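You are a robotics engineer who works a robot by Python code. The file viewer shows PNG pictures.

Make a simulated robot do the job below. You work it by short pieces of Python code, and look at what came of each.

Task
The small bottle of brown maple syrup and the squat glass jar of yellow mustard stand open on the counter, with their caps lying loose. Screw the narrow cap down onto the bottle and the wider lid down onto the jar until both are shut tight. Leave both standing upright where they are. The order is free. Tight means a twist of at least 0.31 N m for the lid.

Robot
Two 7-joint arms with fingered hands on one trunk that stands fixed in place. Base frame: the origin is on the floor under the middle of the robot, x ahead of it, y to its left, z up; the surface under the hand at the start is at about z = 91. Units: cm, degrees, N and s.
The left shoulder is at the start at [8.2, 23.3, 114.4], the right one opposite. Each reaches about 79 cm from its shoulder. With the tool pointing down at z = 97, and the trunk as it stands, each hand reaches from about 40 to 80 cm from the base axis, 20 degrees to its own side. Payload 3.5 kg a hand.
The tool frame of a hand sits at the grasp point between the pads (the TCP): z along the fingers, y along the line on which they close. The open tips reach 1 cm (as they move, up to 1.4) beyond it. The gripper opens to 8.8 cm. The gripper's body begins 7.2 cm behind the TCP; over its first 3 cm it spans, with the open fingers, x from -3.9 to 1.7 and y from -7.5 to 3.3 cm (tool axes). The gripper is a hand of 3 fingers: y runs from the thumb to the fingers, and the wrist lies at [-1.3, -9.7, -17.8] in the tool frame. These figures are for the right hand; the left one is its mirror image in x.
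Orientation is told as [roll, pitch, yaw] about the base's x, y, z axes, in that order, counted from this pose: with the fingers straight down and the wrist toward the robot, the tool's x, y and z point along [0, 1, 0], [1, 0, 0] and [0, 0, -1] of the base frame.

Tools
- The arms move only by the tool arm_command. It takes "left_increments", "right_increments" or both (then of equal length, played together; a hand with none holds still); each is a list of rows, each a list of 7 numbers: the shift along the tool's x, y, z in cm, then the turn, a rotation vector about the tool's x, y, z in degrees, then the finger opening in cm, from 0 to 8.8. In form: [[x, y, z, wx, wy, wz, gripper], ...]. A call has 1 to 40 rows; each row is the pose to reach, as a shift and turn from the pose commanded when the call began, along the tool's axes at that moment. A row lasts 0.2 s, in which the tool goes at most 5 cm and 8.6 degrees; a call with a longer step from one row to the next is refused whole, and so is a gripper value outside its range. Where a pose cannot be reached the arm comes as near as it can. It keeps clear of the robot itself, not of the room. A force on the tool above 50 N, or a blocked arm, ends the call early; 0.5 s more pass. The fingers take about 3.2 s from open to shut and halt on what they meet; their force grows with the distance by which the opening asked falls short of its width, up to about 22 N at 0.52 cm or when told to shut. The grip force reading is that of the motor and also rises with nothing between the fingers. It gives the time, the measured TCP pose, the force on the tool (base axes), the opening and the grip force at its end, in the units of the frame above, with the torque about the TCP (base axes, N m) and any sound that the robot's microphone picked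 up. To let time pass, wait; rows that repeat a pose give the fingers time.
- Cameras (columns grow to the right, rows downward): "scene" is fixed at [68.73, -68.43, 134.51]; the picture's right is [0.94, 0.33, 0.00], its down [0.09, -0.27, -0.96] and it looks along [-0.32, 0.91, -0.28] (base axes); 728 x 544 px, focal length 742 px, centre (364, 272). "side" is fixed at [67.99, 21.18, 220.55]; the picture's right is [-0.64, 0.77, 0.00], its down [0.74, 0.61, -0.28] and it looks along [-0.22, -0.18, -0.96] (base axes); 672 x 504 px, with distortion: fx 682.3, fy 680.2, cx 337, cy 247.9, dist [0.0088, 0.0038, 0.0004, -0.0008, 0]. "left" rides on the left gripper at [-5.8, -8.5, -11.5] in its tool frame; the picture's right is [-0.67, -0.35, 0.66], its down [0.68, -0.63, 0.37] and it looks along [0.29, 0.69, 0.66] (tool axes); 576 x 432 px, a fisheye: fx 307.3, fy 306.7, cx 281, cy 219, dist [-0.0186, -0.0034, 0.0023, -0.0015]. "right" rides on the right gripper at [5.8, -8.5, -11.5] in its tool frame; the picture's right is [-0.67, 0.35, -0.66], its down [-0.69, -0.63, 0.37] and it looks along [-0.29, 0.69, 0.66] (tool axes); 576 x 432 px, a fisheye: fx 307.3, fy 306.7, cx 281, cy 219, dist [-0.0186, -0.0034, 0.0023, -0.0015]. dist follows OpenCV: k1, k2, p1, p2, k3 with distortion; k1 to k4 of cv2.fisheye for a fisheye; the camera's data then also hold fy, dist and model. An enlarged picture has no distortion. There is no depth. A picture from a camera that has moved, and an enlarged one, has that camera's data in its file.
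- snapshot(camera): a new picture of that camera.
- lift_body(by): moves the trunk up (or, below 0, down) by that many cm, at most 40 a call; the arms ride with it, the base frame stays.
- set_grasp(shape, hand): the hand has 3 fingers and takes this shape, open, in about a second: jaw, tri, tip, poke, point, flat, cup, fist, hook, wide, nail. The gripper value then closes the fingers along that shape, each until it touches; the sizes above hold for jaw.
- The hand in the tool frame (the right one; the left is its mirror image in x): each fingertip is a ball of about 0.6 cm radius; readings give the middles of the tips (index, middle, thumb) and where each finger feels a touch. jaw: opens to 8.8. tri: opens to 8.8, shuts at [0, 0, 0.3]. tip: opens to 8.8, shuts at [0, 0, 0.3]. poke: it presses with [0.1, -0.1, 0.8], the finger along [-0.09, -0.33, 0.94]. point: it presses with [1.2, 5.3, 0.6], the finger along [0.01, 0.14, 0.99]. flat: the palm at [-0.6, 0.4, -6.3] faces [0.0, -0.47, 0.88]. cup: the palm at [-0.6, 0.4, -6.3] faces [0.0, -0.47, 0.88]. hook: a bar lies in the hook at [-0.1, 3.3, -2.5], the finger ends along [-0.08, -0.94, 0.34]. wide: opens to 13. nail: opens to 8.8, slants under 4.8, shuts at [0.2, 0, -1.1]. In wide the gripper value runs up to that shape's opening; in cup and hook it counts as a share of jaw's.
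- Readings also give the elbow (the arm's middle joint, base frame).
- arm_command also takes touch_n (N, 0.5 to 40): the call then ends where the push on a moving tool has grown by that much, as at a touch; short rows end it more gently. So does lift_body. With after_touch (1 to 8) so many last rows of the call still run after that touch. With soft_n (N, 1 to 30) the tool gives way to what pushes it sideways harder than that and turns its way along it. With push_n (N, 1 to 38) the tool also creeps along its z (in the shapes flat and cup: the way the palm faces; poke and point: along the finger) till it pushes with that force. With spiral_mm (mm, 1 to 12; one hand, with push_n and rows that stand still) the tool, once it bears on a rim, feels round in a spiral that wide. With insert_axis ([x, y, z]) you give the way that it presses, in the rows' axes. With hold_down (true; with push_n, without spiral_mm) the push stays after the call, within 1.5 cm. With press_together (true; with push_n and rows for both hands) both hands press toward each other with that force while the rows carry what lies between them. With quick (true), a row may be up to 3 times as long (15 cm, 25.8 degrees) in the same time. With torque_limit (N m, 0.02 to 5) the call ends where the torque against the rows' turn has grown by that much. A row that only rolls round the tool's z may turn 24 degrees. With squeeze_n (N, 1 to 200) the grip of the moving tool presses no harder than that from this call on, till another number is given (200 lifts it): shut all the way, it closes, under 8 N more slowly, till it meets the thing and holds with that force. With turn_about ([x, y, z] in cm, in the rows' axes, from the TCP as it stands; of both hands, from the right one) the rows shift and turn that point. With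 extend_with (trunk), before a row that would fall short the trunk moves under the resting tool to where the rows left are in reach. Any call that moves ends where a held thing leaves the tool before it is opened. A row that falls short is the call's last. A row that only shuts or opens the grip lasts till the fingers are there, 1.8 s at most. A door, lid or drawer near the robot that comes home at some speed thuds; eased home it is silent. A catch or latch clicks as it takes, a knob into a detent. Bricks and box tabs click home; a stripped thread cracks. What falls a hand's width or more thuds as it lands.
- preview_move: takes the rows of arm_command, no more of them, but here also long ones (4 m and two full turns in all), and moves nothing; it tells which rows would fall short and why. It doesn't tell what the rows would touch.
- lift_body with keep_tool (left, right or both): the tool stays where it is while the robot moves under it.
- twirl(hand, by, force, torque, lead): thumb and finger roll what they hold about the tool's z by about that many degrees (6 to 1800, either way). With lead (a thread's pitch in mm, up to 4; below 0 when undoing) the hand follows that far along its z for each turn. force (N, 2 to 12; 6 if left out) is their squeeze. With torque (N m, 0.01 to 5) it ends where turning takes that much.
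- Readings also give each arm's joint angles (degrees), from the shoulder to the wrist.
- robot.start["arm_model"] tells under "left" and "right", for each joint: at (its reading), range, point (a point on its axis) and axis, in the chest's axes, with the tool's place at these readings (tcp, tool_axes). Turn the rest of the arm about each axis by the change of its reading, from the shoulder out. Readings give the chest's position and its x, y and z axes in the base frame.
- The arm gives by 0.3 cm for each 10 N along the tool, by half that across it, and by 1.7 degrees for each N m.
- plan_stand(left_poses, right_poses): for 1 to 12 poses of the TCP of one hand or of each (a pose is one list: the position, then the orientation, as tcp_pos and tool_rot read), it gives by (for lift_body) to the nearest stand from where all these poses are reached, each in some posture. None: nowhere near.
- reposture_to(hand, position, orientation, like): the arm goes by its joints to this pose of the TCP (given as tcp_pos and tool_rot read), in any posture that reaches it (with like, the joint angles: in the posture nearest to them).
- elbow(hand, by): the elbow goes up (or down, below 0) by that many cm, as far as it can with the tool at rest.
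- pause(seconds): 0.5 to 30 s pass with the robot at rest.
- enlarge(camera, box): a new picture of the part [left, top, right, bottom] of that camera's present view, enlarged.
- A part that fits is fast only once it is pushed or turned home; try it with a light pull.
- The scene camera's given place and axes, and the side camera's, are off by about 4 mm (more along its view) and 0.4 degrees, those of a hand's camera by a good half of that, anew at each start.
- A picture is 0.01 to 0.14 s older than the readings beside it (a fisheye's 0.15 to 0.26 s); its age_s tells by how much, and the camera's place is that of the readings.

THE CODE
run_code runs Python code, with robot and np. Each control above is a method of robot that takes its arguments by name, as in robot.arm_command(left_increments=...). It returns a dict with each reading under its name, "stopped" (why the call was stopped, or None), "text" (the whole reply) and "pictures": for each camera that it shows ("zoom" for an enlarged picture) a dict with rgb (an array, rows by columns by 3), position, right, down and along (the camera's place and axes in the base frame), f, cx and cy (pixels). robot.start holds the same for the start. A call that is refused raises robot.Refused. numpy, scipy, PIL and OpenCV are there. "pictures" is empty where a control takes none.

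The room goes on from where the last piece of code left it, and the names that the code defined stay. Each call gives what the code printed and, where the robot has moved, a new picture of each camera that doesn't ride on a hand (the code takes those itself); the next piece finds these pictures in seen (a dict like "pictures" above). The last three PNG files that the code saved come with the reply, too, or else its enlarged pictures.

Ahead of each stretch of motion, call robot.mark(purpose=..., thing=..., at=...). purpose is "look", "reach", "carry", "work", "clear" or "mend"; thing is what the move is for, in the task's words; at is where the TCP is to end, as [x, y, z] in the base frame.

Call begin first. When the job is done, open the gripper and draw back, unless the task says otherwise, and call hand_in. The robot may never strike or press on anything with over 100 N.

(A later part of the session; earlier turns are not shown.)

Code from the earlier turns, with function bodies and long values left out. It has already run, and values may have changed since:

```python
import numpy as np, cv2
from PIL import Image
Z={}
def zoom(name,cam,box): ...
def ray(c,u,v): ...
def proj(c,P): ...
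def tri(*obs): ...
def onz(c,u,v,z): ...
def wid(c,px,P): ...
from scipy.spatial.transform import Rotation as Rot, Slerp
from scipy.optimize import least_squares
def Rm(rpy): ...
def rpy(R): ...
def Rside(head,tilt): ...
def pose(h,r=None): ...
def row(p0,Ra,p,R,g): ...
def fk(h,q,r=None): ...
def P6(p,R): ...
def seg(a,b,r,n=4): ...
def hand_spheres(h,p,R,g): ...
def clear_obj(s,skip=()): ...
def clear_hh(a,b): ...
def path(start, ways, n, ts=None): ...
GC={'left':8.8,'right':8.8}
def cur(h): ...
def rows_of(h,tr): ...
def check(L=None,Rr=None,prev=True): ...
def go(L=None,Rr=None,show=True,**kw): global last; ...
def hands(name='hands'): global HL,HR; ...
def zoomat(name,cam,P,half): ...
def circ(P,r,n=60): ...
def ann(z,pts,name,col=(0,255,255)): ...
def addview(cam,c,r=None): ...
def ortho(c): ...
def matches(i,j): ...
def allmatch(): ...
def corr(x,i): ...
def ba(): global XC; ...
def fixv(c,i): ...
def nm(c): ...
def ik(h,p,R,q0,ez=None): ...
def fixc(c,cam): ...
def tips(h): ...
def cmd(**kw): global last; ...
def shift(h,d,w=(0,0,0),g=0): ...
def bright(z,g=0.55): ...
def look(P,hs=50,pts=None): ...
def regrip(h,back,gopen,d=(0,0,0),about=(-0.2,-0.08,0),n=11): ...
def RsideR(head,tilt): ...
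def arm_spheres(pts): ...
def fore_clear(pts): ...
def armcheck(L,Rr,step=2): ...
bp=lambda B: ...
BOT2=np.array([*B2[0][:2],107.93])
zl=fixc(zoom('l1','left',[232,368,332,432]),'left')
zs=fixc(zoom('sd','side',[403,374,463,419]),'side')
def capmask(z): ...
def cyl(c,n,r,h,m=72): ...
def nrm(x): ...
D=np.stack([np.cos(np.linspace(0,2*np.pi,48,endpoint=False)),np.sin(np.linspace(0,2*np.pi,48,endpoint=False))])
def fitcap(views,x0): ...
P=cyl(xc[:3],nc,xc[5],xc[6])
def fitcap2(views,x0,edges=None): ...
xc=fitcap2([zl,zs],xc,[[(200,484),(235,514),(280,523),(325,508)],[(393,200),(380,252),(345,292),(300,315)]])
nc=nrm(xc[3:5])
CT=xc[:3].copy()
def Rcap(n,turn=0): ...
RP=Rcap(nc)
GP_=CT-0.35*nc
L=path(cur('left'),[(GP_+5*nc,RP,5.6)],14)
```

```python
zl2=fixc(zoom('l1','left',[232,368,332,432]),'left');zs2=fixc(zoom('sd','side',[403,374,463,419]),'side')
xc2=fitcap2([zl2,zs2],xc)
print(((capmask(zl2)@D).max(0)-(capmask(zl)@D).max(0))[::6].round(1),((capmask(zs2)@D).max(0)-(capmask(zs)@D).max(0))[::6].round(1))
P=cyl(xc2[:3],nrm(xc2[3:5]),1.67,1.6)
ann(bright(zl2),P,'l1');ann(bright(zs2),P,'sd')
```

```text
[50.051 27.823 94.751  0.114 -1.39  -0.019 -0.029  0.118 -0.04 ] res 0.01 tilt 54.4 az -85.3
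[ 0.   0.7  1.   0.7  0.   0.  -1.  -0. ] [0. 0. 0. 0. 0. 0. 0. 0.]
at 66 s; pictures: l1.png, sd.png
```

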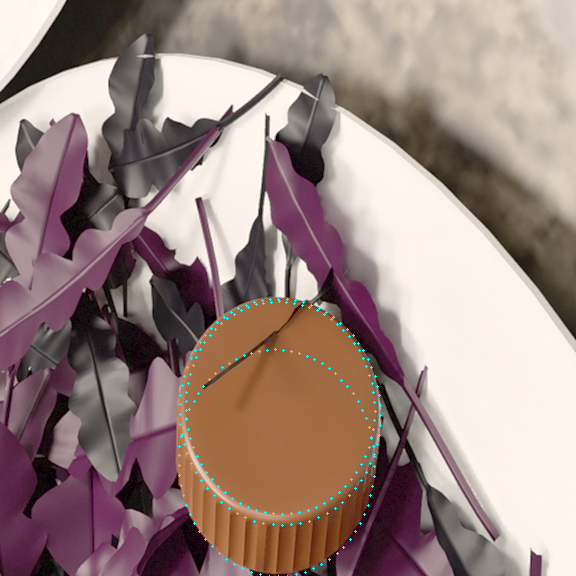

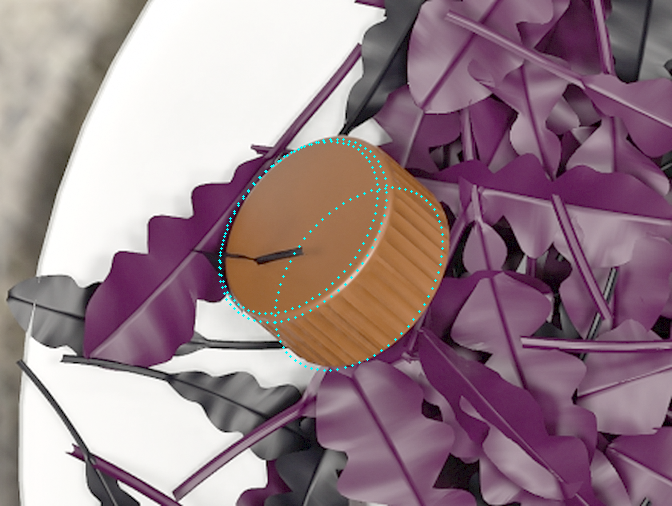

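```python
nc=nrm([0.114,-1.36]);CT=np.array([50.05,27.84,94.75]);RP=Rcap(nc);GP_=CT-0.35*nc
robot.mark(purpose="mend",thing="narrow cap, fallen on the plate: pick it up again",at=[float(v) for v in GP_])
last=robot.set_grasp(shape='tip',hand='left');print(last['text'])
GC['left']=8.8
L=path(cur('left'),[(GP_+4.6*nc+[0,0,1.2],Rm([44,0,2]),6.0),(GP_+2.8*nc,RP,5.6)],15,ts=[0.8,1])
r=go(L,None)
hands()
zl3=fixc(zoomat('l1','left',CT,75),'left');zs3=fixc(zoom('sd','side',[393,366,473,426]),'side')
P=cyl(CT,nc,1.67,1.6)
ann(bright(zl3),P,'l1');ann(bright(zs3),P,'sd');print(GP_+2.8*nc,rpy(RP),tips('left'))
```

```text
time_s: 67.2
left_tcp_pos: [50.11, 14.06, 106.31]
left_tool_rot: [-0.1, 0.1, -14.8]
left_ft_force: [0.6, -0.1, 0.0]
left_ft_torque: [-0.04, -0.02, 0.04]
left_gripper_width: 8.07
left_grip_force: 0.0
left_shape: tip
left_fingertips: [[-0.02, 4.73, 0.31], [0.87, -0.4, -3.82], [0.2, -4.85, 0.24]]
left_joint angles: [56.3, 45.2, -31.3, 115.6, 86.9, -115.6, 82.5]
left_elbow: [28.17, 40.05, 110.96]
right_tcp_pos: [69.48, 7.2, 98.55]
right_tool_rot: [48.0, -0.4, -28.1]
right_ft_force: [0.2, -0.5, 0.1]
right_ft_torque: [-0.03, 0.0, 0.0]
right_gripper_width: 6.53
right_grip_force: 21.8
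right_shape: jaw
right_fingertips: [[0.55, 3.43, 0.37], [-0.87, 3.22, 0.26], [-0.01, -3.37, 0.41]]
right_touch: [[0.36, 3.11, 0.44], [-0.87, 2.92, 0.36], [0.04, -3.13, 0.26]]
right_joint angles: [85.5, 17.3, -84.8, 54.5, -158.7, 44.3, -57.8]
right_elbow: [35.41, -21.31, 116.95]
trunk travel left (down, up): [-28.4, 17.0]
chest position: [-0.12, 0.04, 120.78]
chest axes: [[0.9966, -0.0001, -0.082], [0.0, 1.0, -0.0009], [0.082, 0.0009, 0.9966]]
stops so far: 1
time_s: 71.4
left_tcp_pos: [50.23, 25.77, 96.08]
left_tool_rot: [53.9, -0.1, 4.7]
left_ft_force: [0.1, 0.6, -0.6]
left_ft_torque: [0.0, 0.0, -0.02]
left_gripper_width: 5.39
left_grip_force: 0.1
left_shape: tip
left_fingertips: [[-0.01, 3.44, 0.33], [0.78, -0.3, -3.89], [0.06, -3.38, 0.18]]
left_joint angles: [56.0, 40.2, -60.4, 104.2, 78.9, -163.8, 111.4]
left_elbow: [28.62, 36.97, 108.44]
right_tcp_pos: [69.48, 7.19, 98.55]
right_tool_rot: [48.0, -0.3, -27.9]
right_ft_force: [0.5, 0.2, -0.3]
right_ft_torque: [-0.02, -0.01, 0.01]
right_gripper_width: 6.52
right_grip_force: 22.0
right_shape: jaw
right_fingertips: [[0.55, 3.43, 0.37], [-0.87, 3.22, 0.26], [-0.01, -3.47, 0.37]]
right_touch: [[0.4, 3.04, 0.43], [-0.87, 2.92, 0.33], [-0.08, -3.17, 0.34]]
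right_joint angles: [85.5, 17.3, -84.8, 54.4, -158.6, 44.3, -57.8]
right_elbow: [35.41, -21.31, 116.95]
left joints allow a turn about the tool's z of: [140.0, 0.0]
trunk travel left (down, up): [-28.4, 17.0]
chest position: [-0.12, 0.02, 120.79]
chest axes: [[0.9966, -0.0001, -0.0819], [0.0, 1.0, -0.0008], [0.0819, 0.0008, 0.9966]]
stops so far: 1
[50.21507865 25.87064068 96.19805832] [53.76885616  0.          4.79153303] [[53.64 26.31 95.88]
 [50.15 23.07 99.  ]
 [46.85 25.67 96.02]]
at 72 s; pictures: scene, side, hands.png, l1.png, sd.png
```

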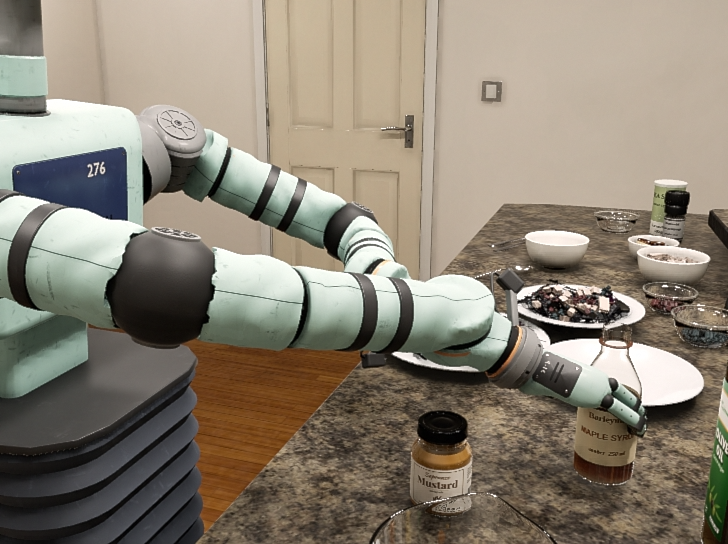

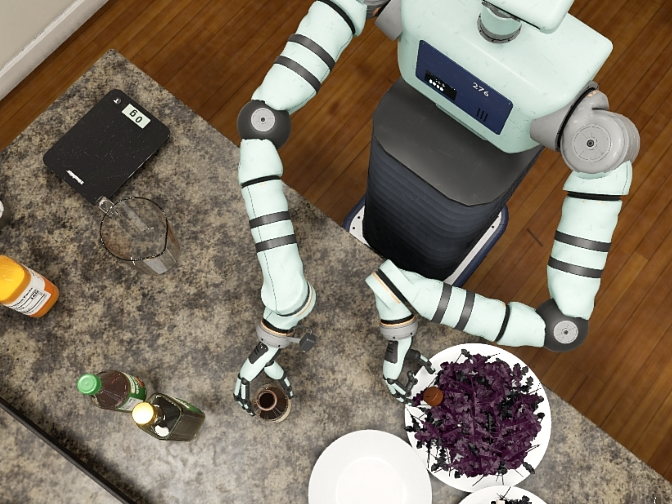

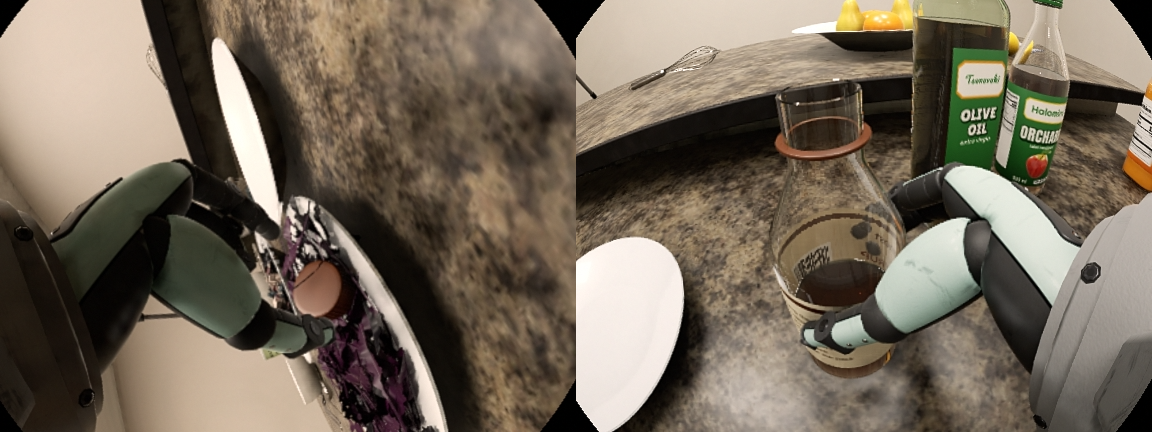

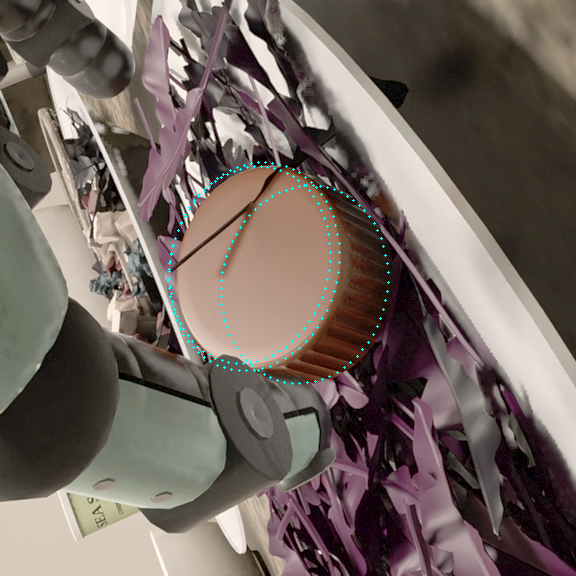

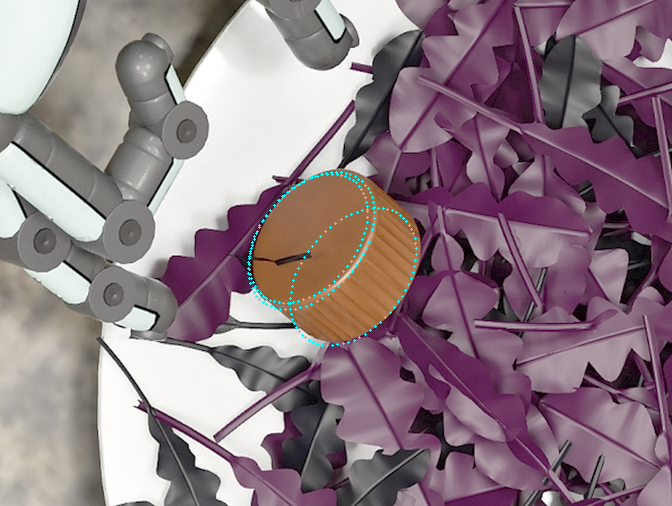

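```python
CT=np.array([50.01,27.87,94.69]);GP_=CT-0.35*nc
L=path(cur('left'),[(GP_,RP,5.2)],8)
r=go(L,None,touch_n=2.5)
hands()
zl3=fixc(zoomat('l1','left',CT,75),'left');zs3=fixc(zoom('sd','side',[393,366,473,426]),'side')
P=cyl(CT,nc,1.67,1.6)
ann(bright(zl3),np.r_[P,tips('left')],'l1');ann(bright(zs3),np.r_[P,tips('left')],'sd')
p,R=pose('left');print('cap top in tool',R.T@(CT-p),R.T@nc)
```

```text
time_s: 76.7
left_tcp_pos: [49.94, 28.28, 94.6]
left_tool_rot: [53.8, 0.3, 4.8]
left_ft_force: [0.5, 0.5, -0.1]
left_ft_torque: [-0.04, -0.02, -0.01]
left_gripper_width: 5.21
left_grip_force: 0.1
left_shape: tip
left_fingertips: [[-0.06, 3.19, 0.33], [0.78, -0.3, -3.89], [0.0, -3.32, 0.17]]
left_joint angles: [55.6, 44.7, -63.9, 105.4, 71.6, -152.8, 105.5]
left_elbow: [28.01, 39.0, 108.8]
right_tcp_pos: [69.48, 7.2, 98.55]
right_tool_rot: [48.0, -0.3, -27.9]
right_ft_force: [-0.4, 0.8, -0.2]
right_ft_torque: [-0.05, 0.01, 0.01]
right_gripper_width: 6.52
right_grip_force: 21.8
right_shape: jaw
right_fingertips: [[0.55, 3.43, 0.37], [-0.87, 3.22, 0.26], [-0.01, -3.47, 0.37]]
right_touch: [[0.41, 3.1, 0.31], [-0.9, 2.88, 0.27], [0.03, -3.08, 0.28]]
right_joint angles: [85.5, 17.3, -84.8, 54.4, -158.6, 44.2, -57.8]
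right_elbow: [35.41, -21.31, 116.95]
left joints allow a turn about the tool's z of: [150.0, -10.0]
trunk travel left (down, up): [-28.4, 17.0]
chest position: [-0.13, 0.04, 120.79]
chest axes: [[0.9966, -0.0001, -0.0819], [0.0, 1.0, -0.0009], [0.0819, 0.0009, 0.9966]]
stops so far: 1
cap top in tool [-0.17198332  0.03497486 -0.3876835 ] [ 0.00053653 -0.00321389 -0.99999469]
at 78 s; pictures: scene, side, hands.png, l1.png, sd.png
```

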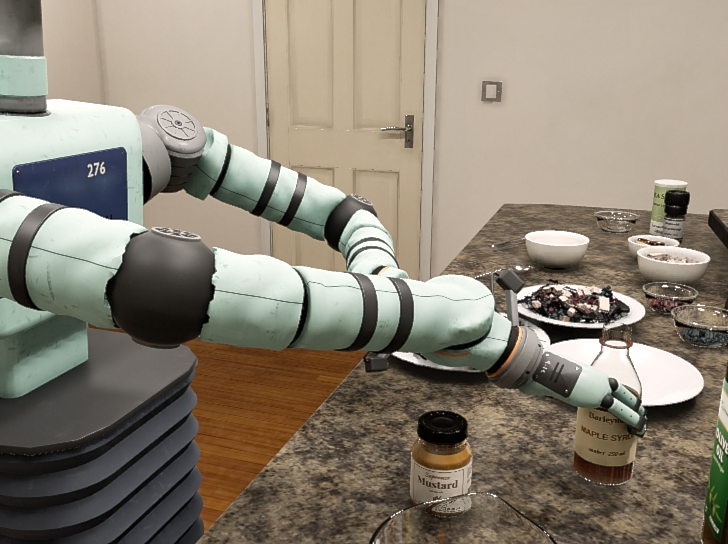

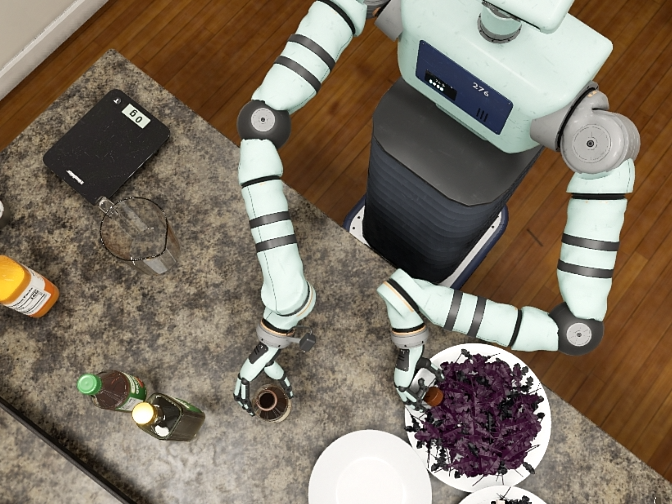

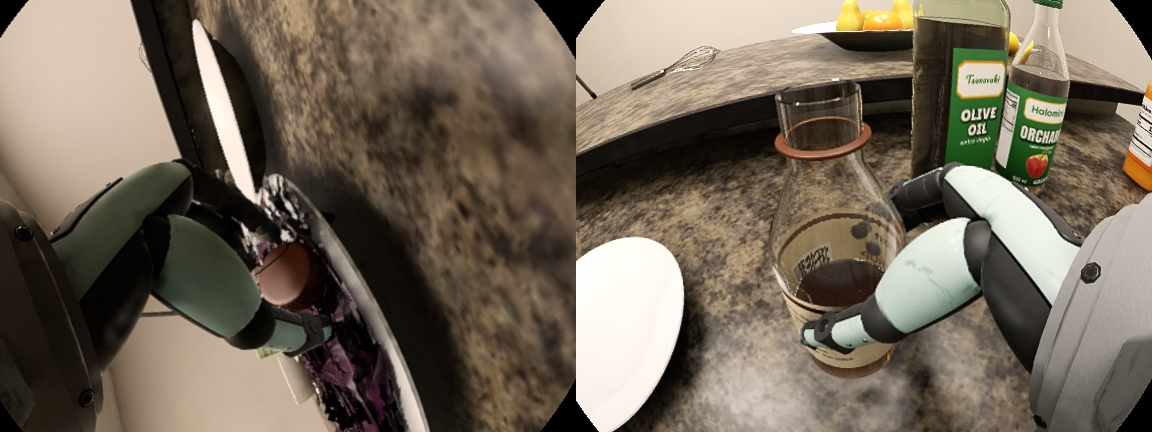

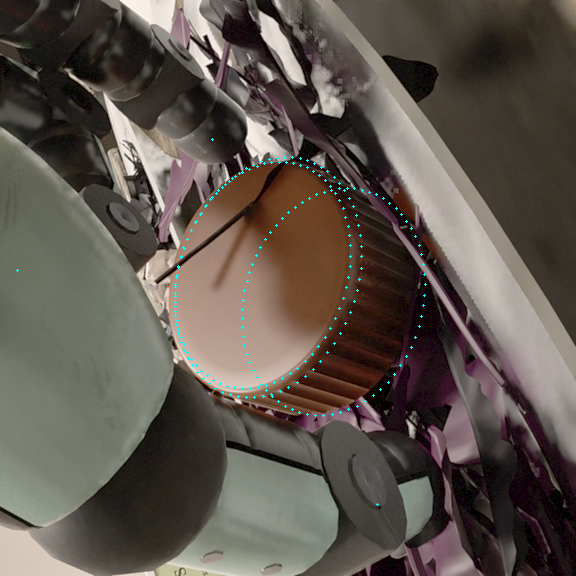

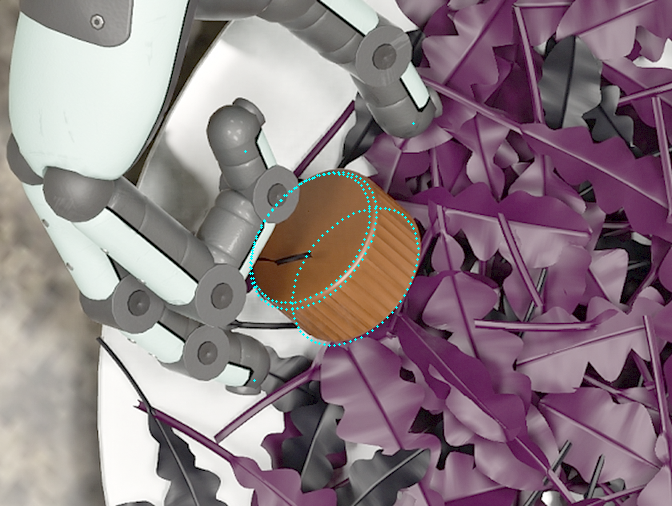

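```python
r=cmd(left_increments=[[-0.09,0,0,0,0,0,4.6],[-0.09,0,0,0,0,0,0]],squeeze_n=4)
BOX=[205,195,365,355]
def inhand(name,top=(0,0,-0.38)):
    z=fixc(zoom(name,'left',BOX),'left');p,R=pose('left')
    ann(bright(z),np.r_[cyl(p+R@np.array(top),-R[:,2],1.67,1.6),tips('left')],name);return z
g1=inhand('g1')
```

```text
time_s: 82.2
left_tcp_pos: [49.87, 28.19, 94.39]
left_tool_rot: [53.8, 0.3, 4.8]
left_ft_force: [0.0, -0.8, 0.4]
left_ft_torque: [0.0, 0.02, -0.02]
left_gripper_width: 2.88
left_grip_force: 4.4
left_shape: tip
left_fingertips: [[-0.07, 2.03, 0.37], [0.7, -0.35, -4.19], [-0.12, -2.21, 0.23]]
left_touch: [[0.16, 1.6, 0.23], -, [0.02, -1.69, 0.2]]
left_joint angles: [55.6, 44.5, -64.0, 105.2, 71.4, -152.6, 105.5]
left_elbow: [27.72, 39.08, 108.82]
right_tcp_pos: [69.48, 7.2, 98.55]
right_tool_rot: [48.0, -0.3, -27.9]
right_ft_force: [-0.2, 0.8, 0.1]
right_ft_torque: [0.01, 0.0, 0.0]
right_gripper_width: 6.52
right_grip_force: 22.0
right_shape: jaw
right_fingertips: [[0.55, 3.43, 0.37], [-0.87, 3.22, 0.26], [-0.01, -3.47, 0.37]]
right_touch: [[0.38, 3.07, 0.41], [-0.82, 2.92, 0.33], [0.05, -3.08, 0.32]]
right_joint angles: [85.5, 17.3, -84.8, 54.4, -158.6, 44.3, -57.8]
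right_elbow: [35.41, -21.31, 116.95]
left joints allow a turn about the tool's z of: [150.0, -10.0]
trunk travel left (down, up): [-28.4, 17.0]
chest position: [-0.12, 0.04, 120.79]
chest axes: [[0.9966, -0.0001, -0.082], [0.0, 1.0, -0.0009], [0.082, 0.0009, 0.9966]]
stops so far: 1
at 82 s; pictures: scene, side, g1.png
```

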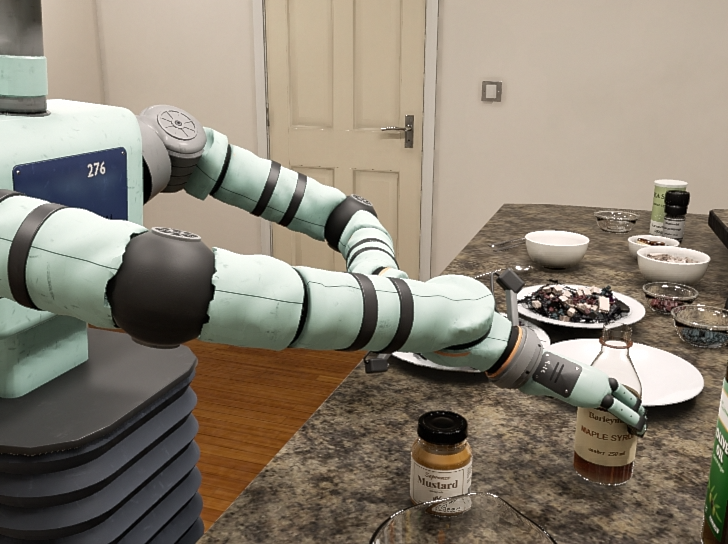

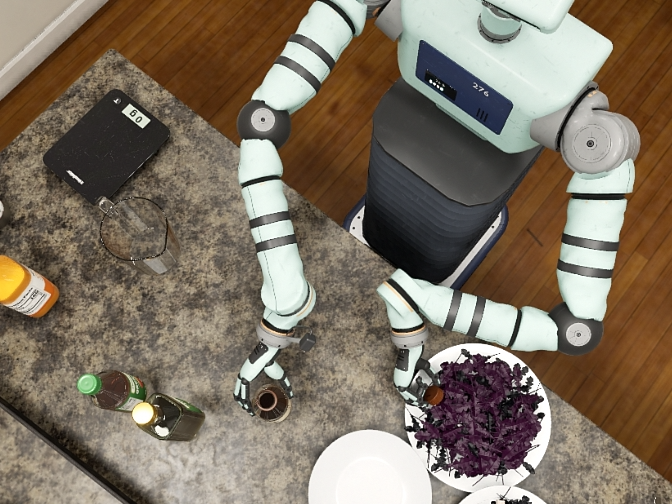

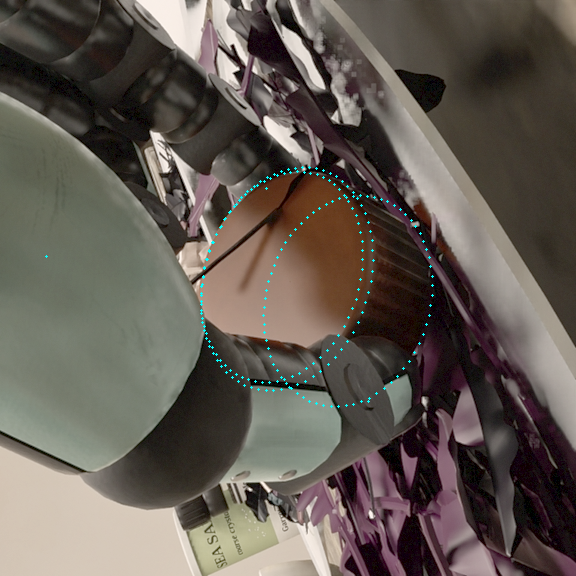

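```python
robot.mark(purpose="carry",thing="narrow cap",at=[float(BOT2[0]),float(BOT2[1]),108.2])
p,R=pose('left')
L=path(cur('left'),[(p+[0.1,-1.2,2.2],Rm([50,0,4]),0),(np.array([52,21,99.5]),Rm([24,0,0]),0)],12,ts=[0.25,1])
r=go(L,None)
g2=inhand('g2')
R2=Rm([0,0,0]);H2=np.array([*BOT2[:2],110.1])
L=path(cur('left'),[(np.array([59,18.5,108.5]),Rm([8,0,0]),0),(np.array([67,12.5,112.2]),R2,0),(H2,R2,0)],17)
```

```text
time_s: 85.4
left_tcp_pos: [52.11, 20.88, 99.65]
left_tool_rot: [24.1, -0.1, 0.2]
left_ft_force: [-0.2, -0.8, 0.9]
left_ft_torque: [0.03, 0.0, 0.0]
left_gripper_width: 2.88
left_grip_force: 4.1
left_shape: tip
left_fingertips: [[0.01, 1.9, 0.33], [0.66, -0.33, -4.61], [-0.04, -2.16, 0.2]]
left_touch: [[0.03, 1.63, 0.27], -, [-0.02, -1.69, 0.1]]
left_joint angles: [58.6, 46.0, -49.1, 110.4, 75.1, -130.4, 96.5]
left_elbow: [28.78, 39.66, 111.38]
right_tcp_pos: [69.48, 7.2, 98.55]
right_tool_rot: [48.0, -0.3, -27.9]
right_ft_force: [0.1, 0.2, -0.5]
right_ft_torque: [-0.04, 0.02, 0.02]
right_gripper_width: 6.52
right_grip_force: 21.7
right_shape: jaw
right_fingertips: [[0.55, 3.43, 0.37], [-0.87, 3.22, 0.26], [-0.01, -3.47, 0.37]]
right_touch: [[0.31, 3.12, 0.32], [-0.93, 2.9, 0.32], [-0.01, -3.1, 0.29]]
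right_joint angles: [85.4, 17.2, -84.8, 54.3, -158.6, 44.2, -57.7]
right_elbow: [35.41, -21.31, 116.95]
left joints allow a turn about the tool's z of: [140.0, -20.0]
trunk travel left (down, up): [-28.4, 17.0]
chest position: [-0.1, 0.16, 120.89]
chest axes: [[0.9967, 0.0, -0.0815], [0.0, 1.0, -0.0008], [0.0815, 0.0008, 0.9967]]
stops so far: 1
at 85 s; pictures: scene, side, g2.png
```

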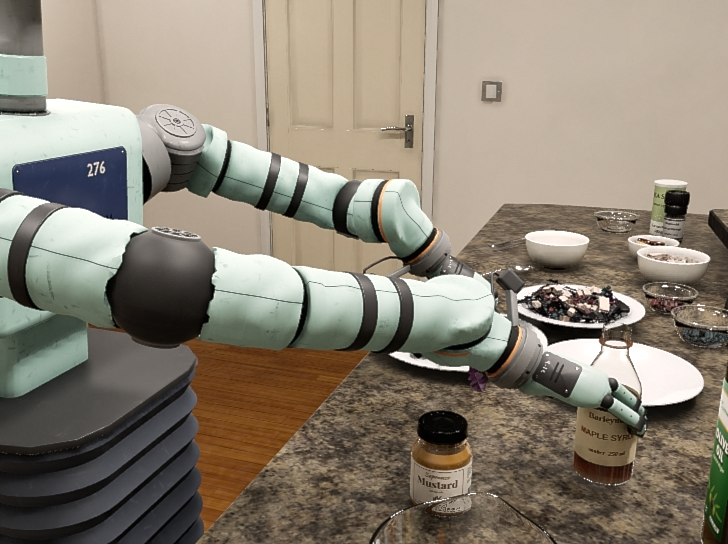

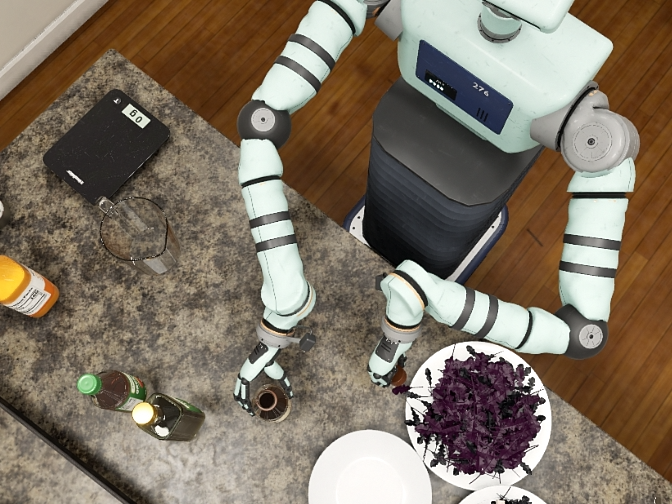

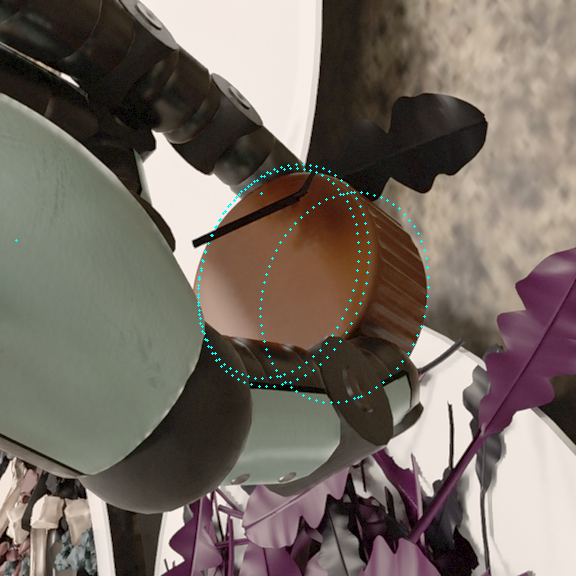

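```python
old=Z['sd2']
new=zoom('sd3','side',[390,330,570,500])
Image.fromarray(np.concatenate([bright(old,0.7)['rgb'],bright(new,0.7)['rgb']],1)).save('cmp.png')
Image.fromarray(bright(zoom('sd','side',[355,340,465,440]),0.7)['rgb']).save('sd.png')
hands()
```

```text
at 85 s; pictures: cmp.png, sd.png, hands.png
```

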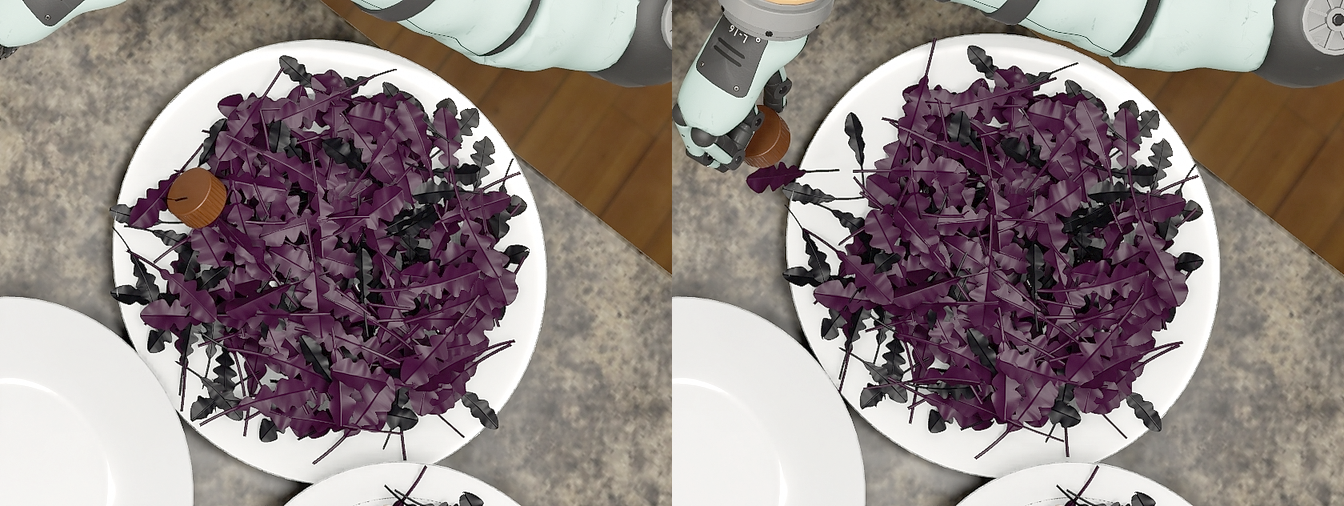

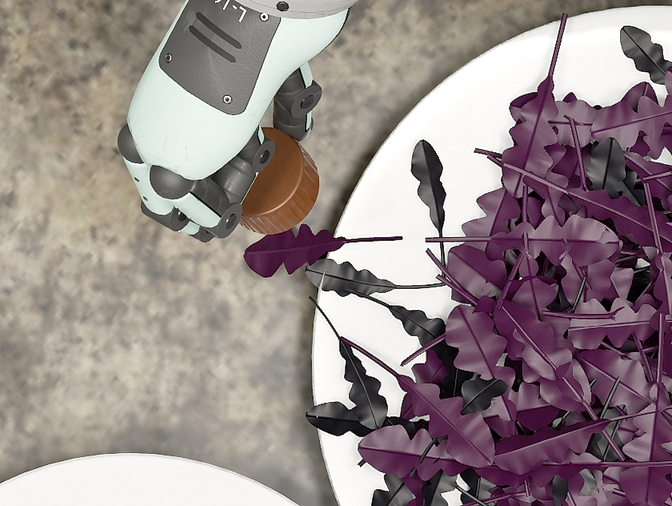

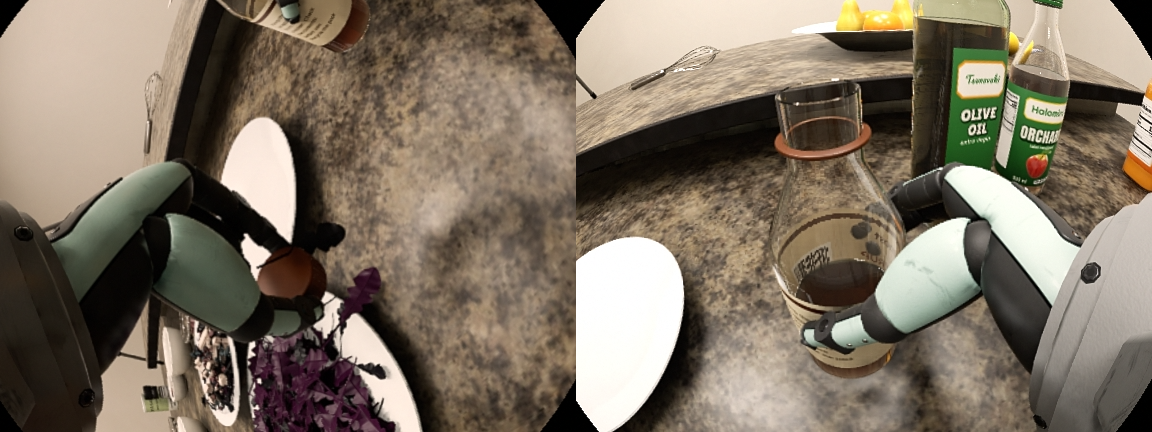

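```python
Rg=Rm([53.8,0.3,4.8]);pg=np.array([49.87,28.19,94.39])
for n_,a,b in(('stem tip',(204,386),(302,251)),('kink',(277,333),(258,262)),('edge',(303,302),(228,255)),('blade0',(330,280),(200,253)),('tip',(322,73),(8,297)),('purple tip',(268,140),(88,355)),('purple base',(403,380),(275,150)),('purple stem',(497,537),(358,47))):
    P_,e=tri((zl,*a),(zs,b[0]-6,b[1]+3));print(n_,P_,e,(Rg.T@(P_-pg)).round(2))
z=zoom('g3','left',[262,205,356,285]);Image.fromarray(bright(z,0.45)['rgb']).save('g3.png')
z=zoom('g4','left',[290,250,420,390]);Image.fromarray(bright(z,0.7)['rgb']).save('g4.png');g4=fixc(z,'left')
z=zoom('s','scene',[420,335,540,425]);Image.fromarray(bright(z,0.7)['rgb']).save('s.png')
```

```text
stem tip [50.61 27.99 96.08] [0.0, 0.0] [ 1.21  0.71 -1.21]
kink [50.96 27.63 94.3 ] [0.03, 0.03] [-0.45  1.04 -0.47]
edge [51.12 27.2  93.84] [0.04, 0.04] [-1.08  1.17 -0.56]
blade0 [51.27 26.89 93.23] [0.0, 0.0] [-1.76  1.29 -0.46]
tip [53.82 24.89 93.11] [0.02, 0.02] [-3.15  3.67 -2.18]
purple tip [53.74 26.46 93.39] [0.01, 0.01] [-2.    3.72 -1.07]
purple base [49.24 26.77 93.1 ] [0.1, 0.1] [-1.85 -0.74 -0.34]
purple stem [46.91 26.9  92.72] [0.0, 0.0] [-1.97 -3.05  0.16]
at 85 s; pictures: g3.png, g4.png, s.png
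```

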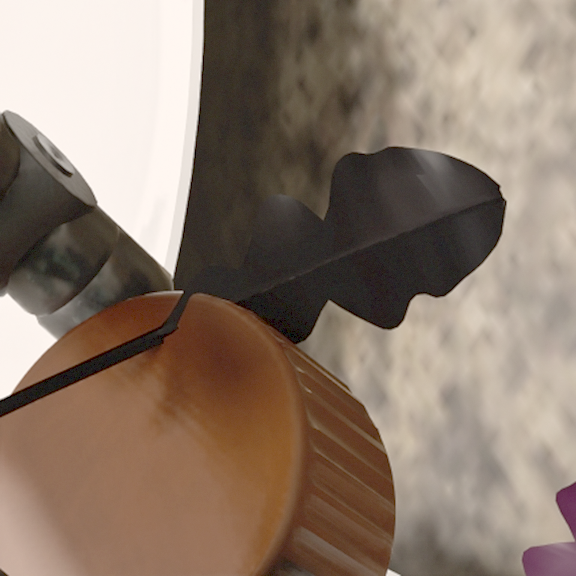

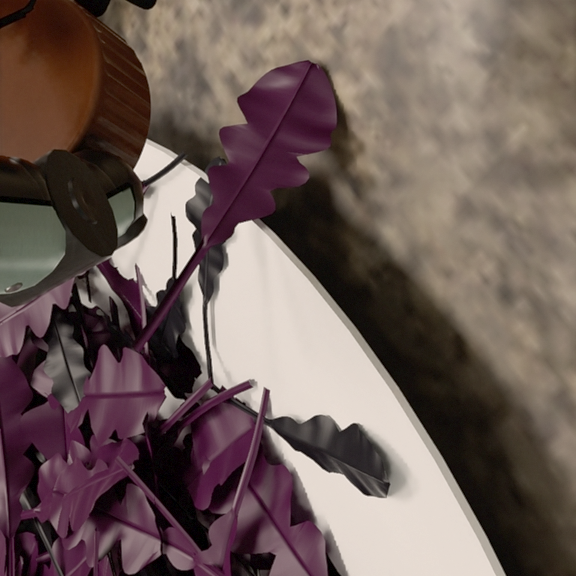

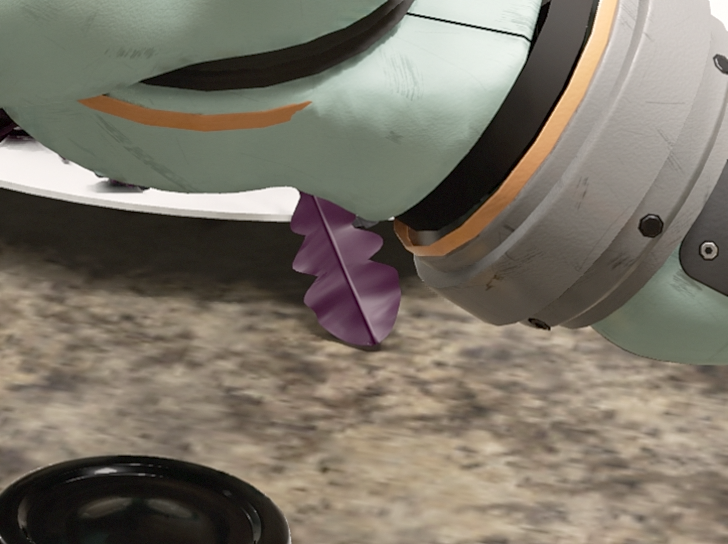

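```python
def Rgrav(g,head):
    g=np.array(g,float);g/=np.linalg.norm(g);f=np.array([0,0.6,0.8]);a=f-(f@g)*g;a/=np.linalg.norm(a)
    G=np.array([0,0,-1.]);A=np.array([np.cos(np.radians(head)),np.sin(np.radians(head)),0])
    return np.stack([G,A,np.cross(G,A)],1)@np.stack([g,a,np.cross(g,a)],1).T
p,R=pose('left')
for head in(-10,10,25):
    RT=Rgrav([-0.78,0.6,0.08],head);PT=np.array([51.5,32,101.8])
    Rmid=Slerp([0,1],Rot.from_matrix([R,RT]))(0.2).as_matrix()
    L=path(cur('left'),[(PT+[0.1,-1.5,0.2],Rmid,0),(PT,RT,0)],22,ts=[0.35,1])
    print(head,rpy(RT).round(0),Rot.from_matrix(R.T@RT).magnitude()*57.3);check(L,None);armcheck(L,None,4)
```

```text
-10 [ 84.  37. -72.] 110.61886973882395
hand-hand 10.0 {'Lcab': 0.5, 'Rbot': 0.0, 'Rneck': 1.4, 'Rjarlid': 4.2, 'Rsh': 0.6}
left max step 1.55 8.2
every row is in reach
left fingertips at the last pose, as now bent (base frame): [[52.2, 30.8, 100.5], [47.3, 30.2, 102.8], [51.1, 33.8, 103.0]]
3 [  56.   53.  -48.  114.   71. -123.   83.] [  85.   17.  -85.   53. -157.   43.  -59.] hh 12.5 {'cab': 1.6} {'bot': -0.2, 'neck': 1.1, 'jarlid': 3.5, 'sh': 0.3} (16.4, 10.5) [ 27.  43. 112.] [ 35. -21. 117.]
7 [  52.   63.  -47.  119.   64. -111.   66.] [  85.   17.  -85.   53. -157.   43.  -59.] hh 16.5 {'cab': 2.6} {'bot': -0.2, 'neck': 1.1, 'jarlid': 3.5, 'sh': 0.3} (18.3, 12.6) [ 24.  47. 114.] [ 35. -21. 117.]
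11 [ 51.  70. -54. 125.  46. -94.  39.] [  85.   17.  -85.   53. -157.   43.  -59.] hh 17.2 {'cab': 2.4} {'bot': -0.2, 'neck': 1.1, 'jarlid': 3.5, 'sh': 0.3} (18.5, 12.8) [ 21.  49. 116.] [ 35. -21. 117.]
15 [ 50.  79. -62. 128.  28. -72.  13.] [  85.   17.  -85.   53. -157.   43.  -59.] hh 19.5 {'cab': 1.9} {'bot': -0.2, 'neck': 1.1, 'jarlid': 3.5, 'sh': 0.3} (16.0, 10.5) [ 18.  51. 118.] [ 35. -21. 117.]
19 [ 50.  85. -67. 128.  16. -54.  -6.] [  85.   17.  -85.   53. -157.   43.  -59.] hh 21.2 {'cab': 0.7} {'bot': -0.2, 'neck': 1.1, 'jarlid': 3.5, 'sh': 0.3} (14.8, 9.2) [ 16.  52. 121.] [ 35. -21. 117.]
10 [ 84.  37. -52.] 96.37892840752092
hand-hand 10.0 {'Lcab': 0.5, 'Rbot': 0.0, 'Rneck': 1.4, 'Rjarlid': 4.2, 'Rsh': 0.6}
left max step 1.55 7.1
every row is in reach
left fingertips at the last pose, as now bent (base frame): [[52.6, 31.1, 100.5], [48.2, 28.9, 102.8], [50.5, 33.6, 103.0]]
3 [  57.   53.  -48.  113.   72. -124.   85.] [  85.   17.  -85.   53. -157.   43.  -59.] hh 12.1 {'cab': 1.5} {'bot': -0.2, 'neck': 1.1, 'jarlid': 3.5, 'sh': 0.3} (16.4, 10.5) [ 27.  43. 112.] [ 35. -21. 117.]
7 [  54.   61.  -46.  117.   68. -116.   69.] [  85.   17.  -85.   53. -157.   43.  -59.] hh 16.4 {'cab': 2.6} {'bot': -0.2, 'neck': 1.1, 'jarlid': 3.5, 'sh': 0.3} (18.1, 12.3) [ 24.  46. 114.] [ 35. -21. 117.]
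11 [  54.   65.  -53.  121.   56. -109.   47.] [  85.   17.  -85.   53. -157.   43.  -59.] hh 16.6 {'cab': 2.3} {'bot': -0.2, 'neck': 1.1, 'jarlid': 3.5, 'sh': 0.3} (18.1, 12.5) [ 24.  47. 115.] [ 35. -21. 117.]
15 [ 54.  70. -62. 125.  43. -98.  25.] [  85.   17.  -85.   53. -157.   43.  -59.] hh 17.9 {'cab': 1.9} {'bot': -0.2, 'neck': 1.1, 'jarlid': 3.5, 'sh': 0.3} (16.7, 11.6) [ 22.  48. 116.] [ 35. -21. 117.]
19 [ 55.  74. -68. 127.  33. -88.   8.] [  85.   17.  -85.   53. -157.   43.  -59.] hh 19.7 {'cab': 0.7} {'bot': -0.2, 'neck': 1.1, 'jarlid': 3.5, 'sh': 0.3} (15.0, 10.1) [ 21.  50. 118.] [ 35. -21. 117.]
25 [ 84.  37. -37.] 86.78615713698187
hand-hand 10.0 {'Lcab': 0.5, 'Rbot': 0.0, 'Rneck': 1.4, 'Rjarlid': 4.2, 'Rsh': 0.6}
left max step 1.55 6.4
every row is in reach
left fingertips at the last pose, as now bent (base frame): [[52.8, 31.4, 100.5], [49.1, 28.2, 102.8], [50.2, 33.3, 103.0]]
3 [  57.   52.  -48.  112.   74. -126.   86.] [  85.   17.  -85.   53. -157.   43.  -59.] hh 11.9 {'cab': 1.5} {'bot': -0.2, 'neck': 1.1, 'jarlid': 3.5, 'sh': 0.3} (16.4, 10.5) [ 27.  43. 112.] [ 35. -21. 117.]
7 [  55.   60.  -46.  115.   71. -120.   72.] [  85.   17.  -85.   53. -157.   43.  -59.] hh 15.8 {'cab': 2.5} {'bot': -0.2, 'neck': 1.1, 'jarlid': 3.5, 'sh': 0.3} (18.1, 12.2) [ 25.  46. 114.] [ 35. -21. 117.]
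11 [  56.   61.  -53.  117.   64. -119.   54.] [  85.   17.  -85.   53. -157.   43.  -59.] hh 15.1 {'cab': 2.2} {'bot': -0.2, 'neck': 1.1, 'jarlid': 3.5, 'sh': 0.3} (17.7, 11.8) [ 25.  46. 114.] [ 35. -21. 117.]
15 [  58.   63.  -61.  120.   54. -116.   36.] [  85.   17.  -85.   53. -157.   43.  -59.] hh 15.4 {'cab': 1.8} {'bot': -0.2, 'neck': 1.1, 'jarlid': 3.5, 'sh': 0.3} (17.2, 11.6) [ 25.  46. 115.] [ 35. -21. 117.]
19 [  59.   65.  -68.  122.   46. -111.   22.] [  85.   17.  -85.   53. -157.   43.  -59.] hh 16.5 {'cab': 0.7} {'bot': -0.2, 'neck': 1.1, 'jarlid': 3.5, 'sh': 0.3} (15.1, 10.6) [ 24.  47. 116.] [ 35. -21. 117.]
at 85 s; pictures: scene, side
```

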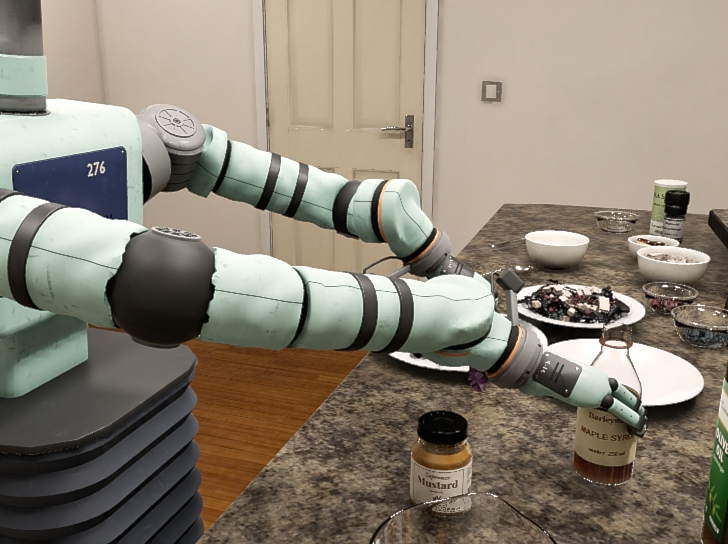

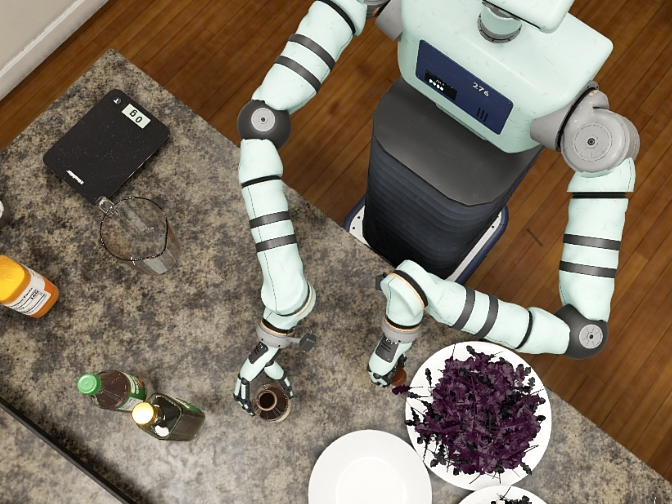

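```python
RT=Rgrav([-0.78,0.6,0.08],28);PT=np.array([50.5,33.5,102.5])
robot.mark(purpose="mend",thing="leaf riding on the narrow cap: tip it back onto its plate",at=[float(v) for v in PT])
Rmid=Slerp([0,1],Rot.from_matrix([R,RT]))(0.15).as_matrix()
L=path(cur('left'),[(PT+[0.1,-1.5,0.2],Rmid,0),(PT,RT,0)],20,ts=[0.4,1])
r=go(L,None)
g2=inhand('g2');hands()
Image.fromarray(bright(zoom('sd','side',[390,330,570,500]),0.7)['rgb']).save('sd.png')
```

```text
time_s: 89.9
left_tcp_pos: [50.28, 33.59, 102.41]
left_tool_rot: [84.0, 37.0, -34.0]
left_ft_force: [-0.4, 0.6, 0.4]
left_ft_torque: [0.0, -0.01, 0.01]
left_gripper_width: 2.88
left_grip_force: 3.4
left_shape: tip
left_fingertips: [[0.01, 1.9, 0.33], [0.66, -0.33, -4.61], [-0.04, -2.16, 0.2]]
left_touch: [[0.02, 1.54, 0.28], -, [-0.04, -1.68, 0.15]]
left_joint angles: [55.4, 67.5, -65.2, 125.5, 46.1, -113.6, 19.2]
left_elbow: [22.7, 47.88, 115.92]
right_tcp_pos: [69.48, 7.22, 98.54]
right_tool_rot: [48.0, -0.3, -28.0]
right_ft_force: [0.6, -0.1, 0.5]
right_ft_torque: [-0.02, -0.01, 0.03]
right_gripper_width: 6.49
right_grip_force: 22.0
right_shape: jaw
right_fingertips: [[0.53, 3.29, 0.39], [-1.0, 3.25, 0.22], [-0.01, -3.47, 0.37]]
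right_touch: [[0.42, 3.01, 0.32], [-0.85, 2.93, 0.31], [-0.03, -3.09, 0.3]]
right_joint angles: [85.4, 17.2, -84.8, 54.2, -158.7, 44.1, -57.7]
right_elbow: [35.41, -21.31, 116.95]
left joints allow a turn about the tool's z of: [170.0, -170.0]
trunk travel left (down, up): [-28.4, 17.0]
chest position: [-0.13, 0.21, 120.89]
chest axes: [[0.9967, -0.0001, -0.0812], [0.0, 1.0, -0.0013], [0.0812, 0.0013, 0.9967]]
stops so far: 1
at 90 s; pictures: scene, side, g2.png, hands.png, sd.png
```

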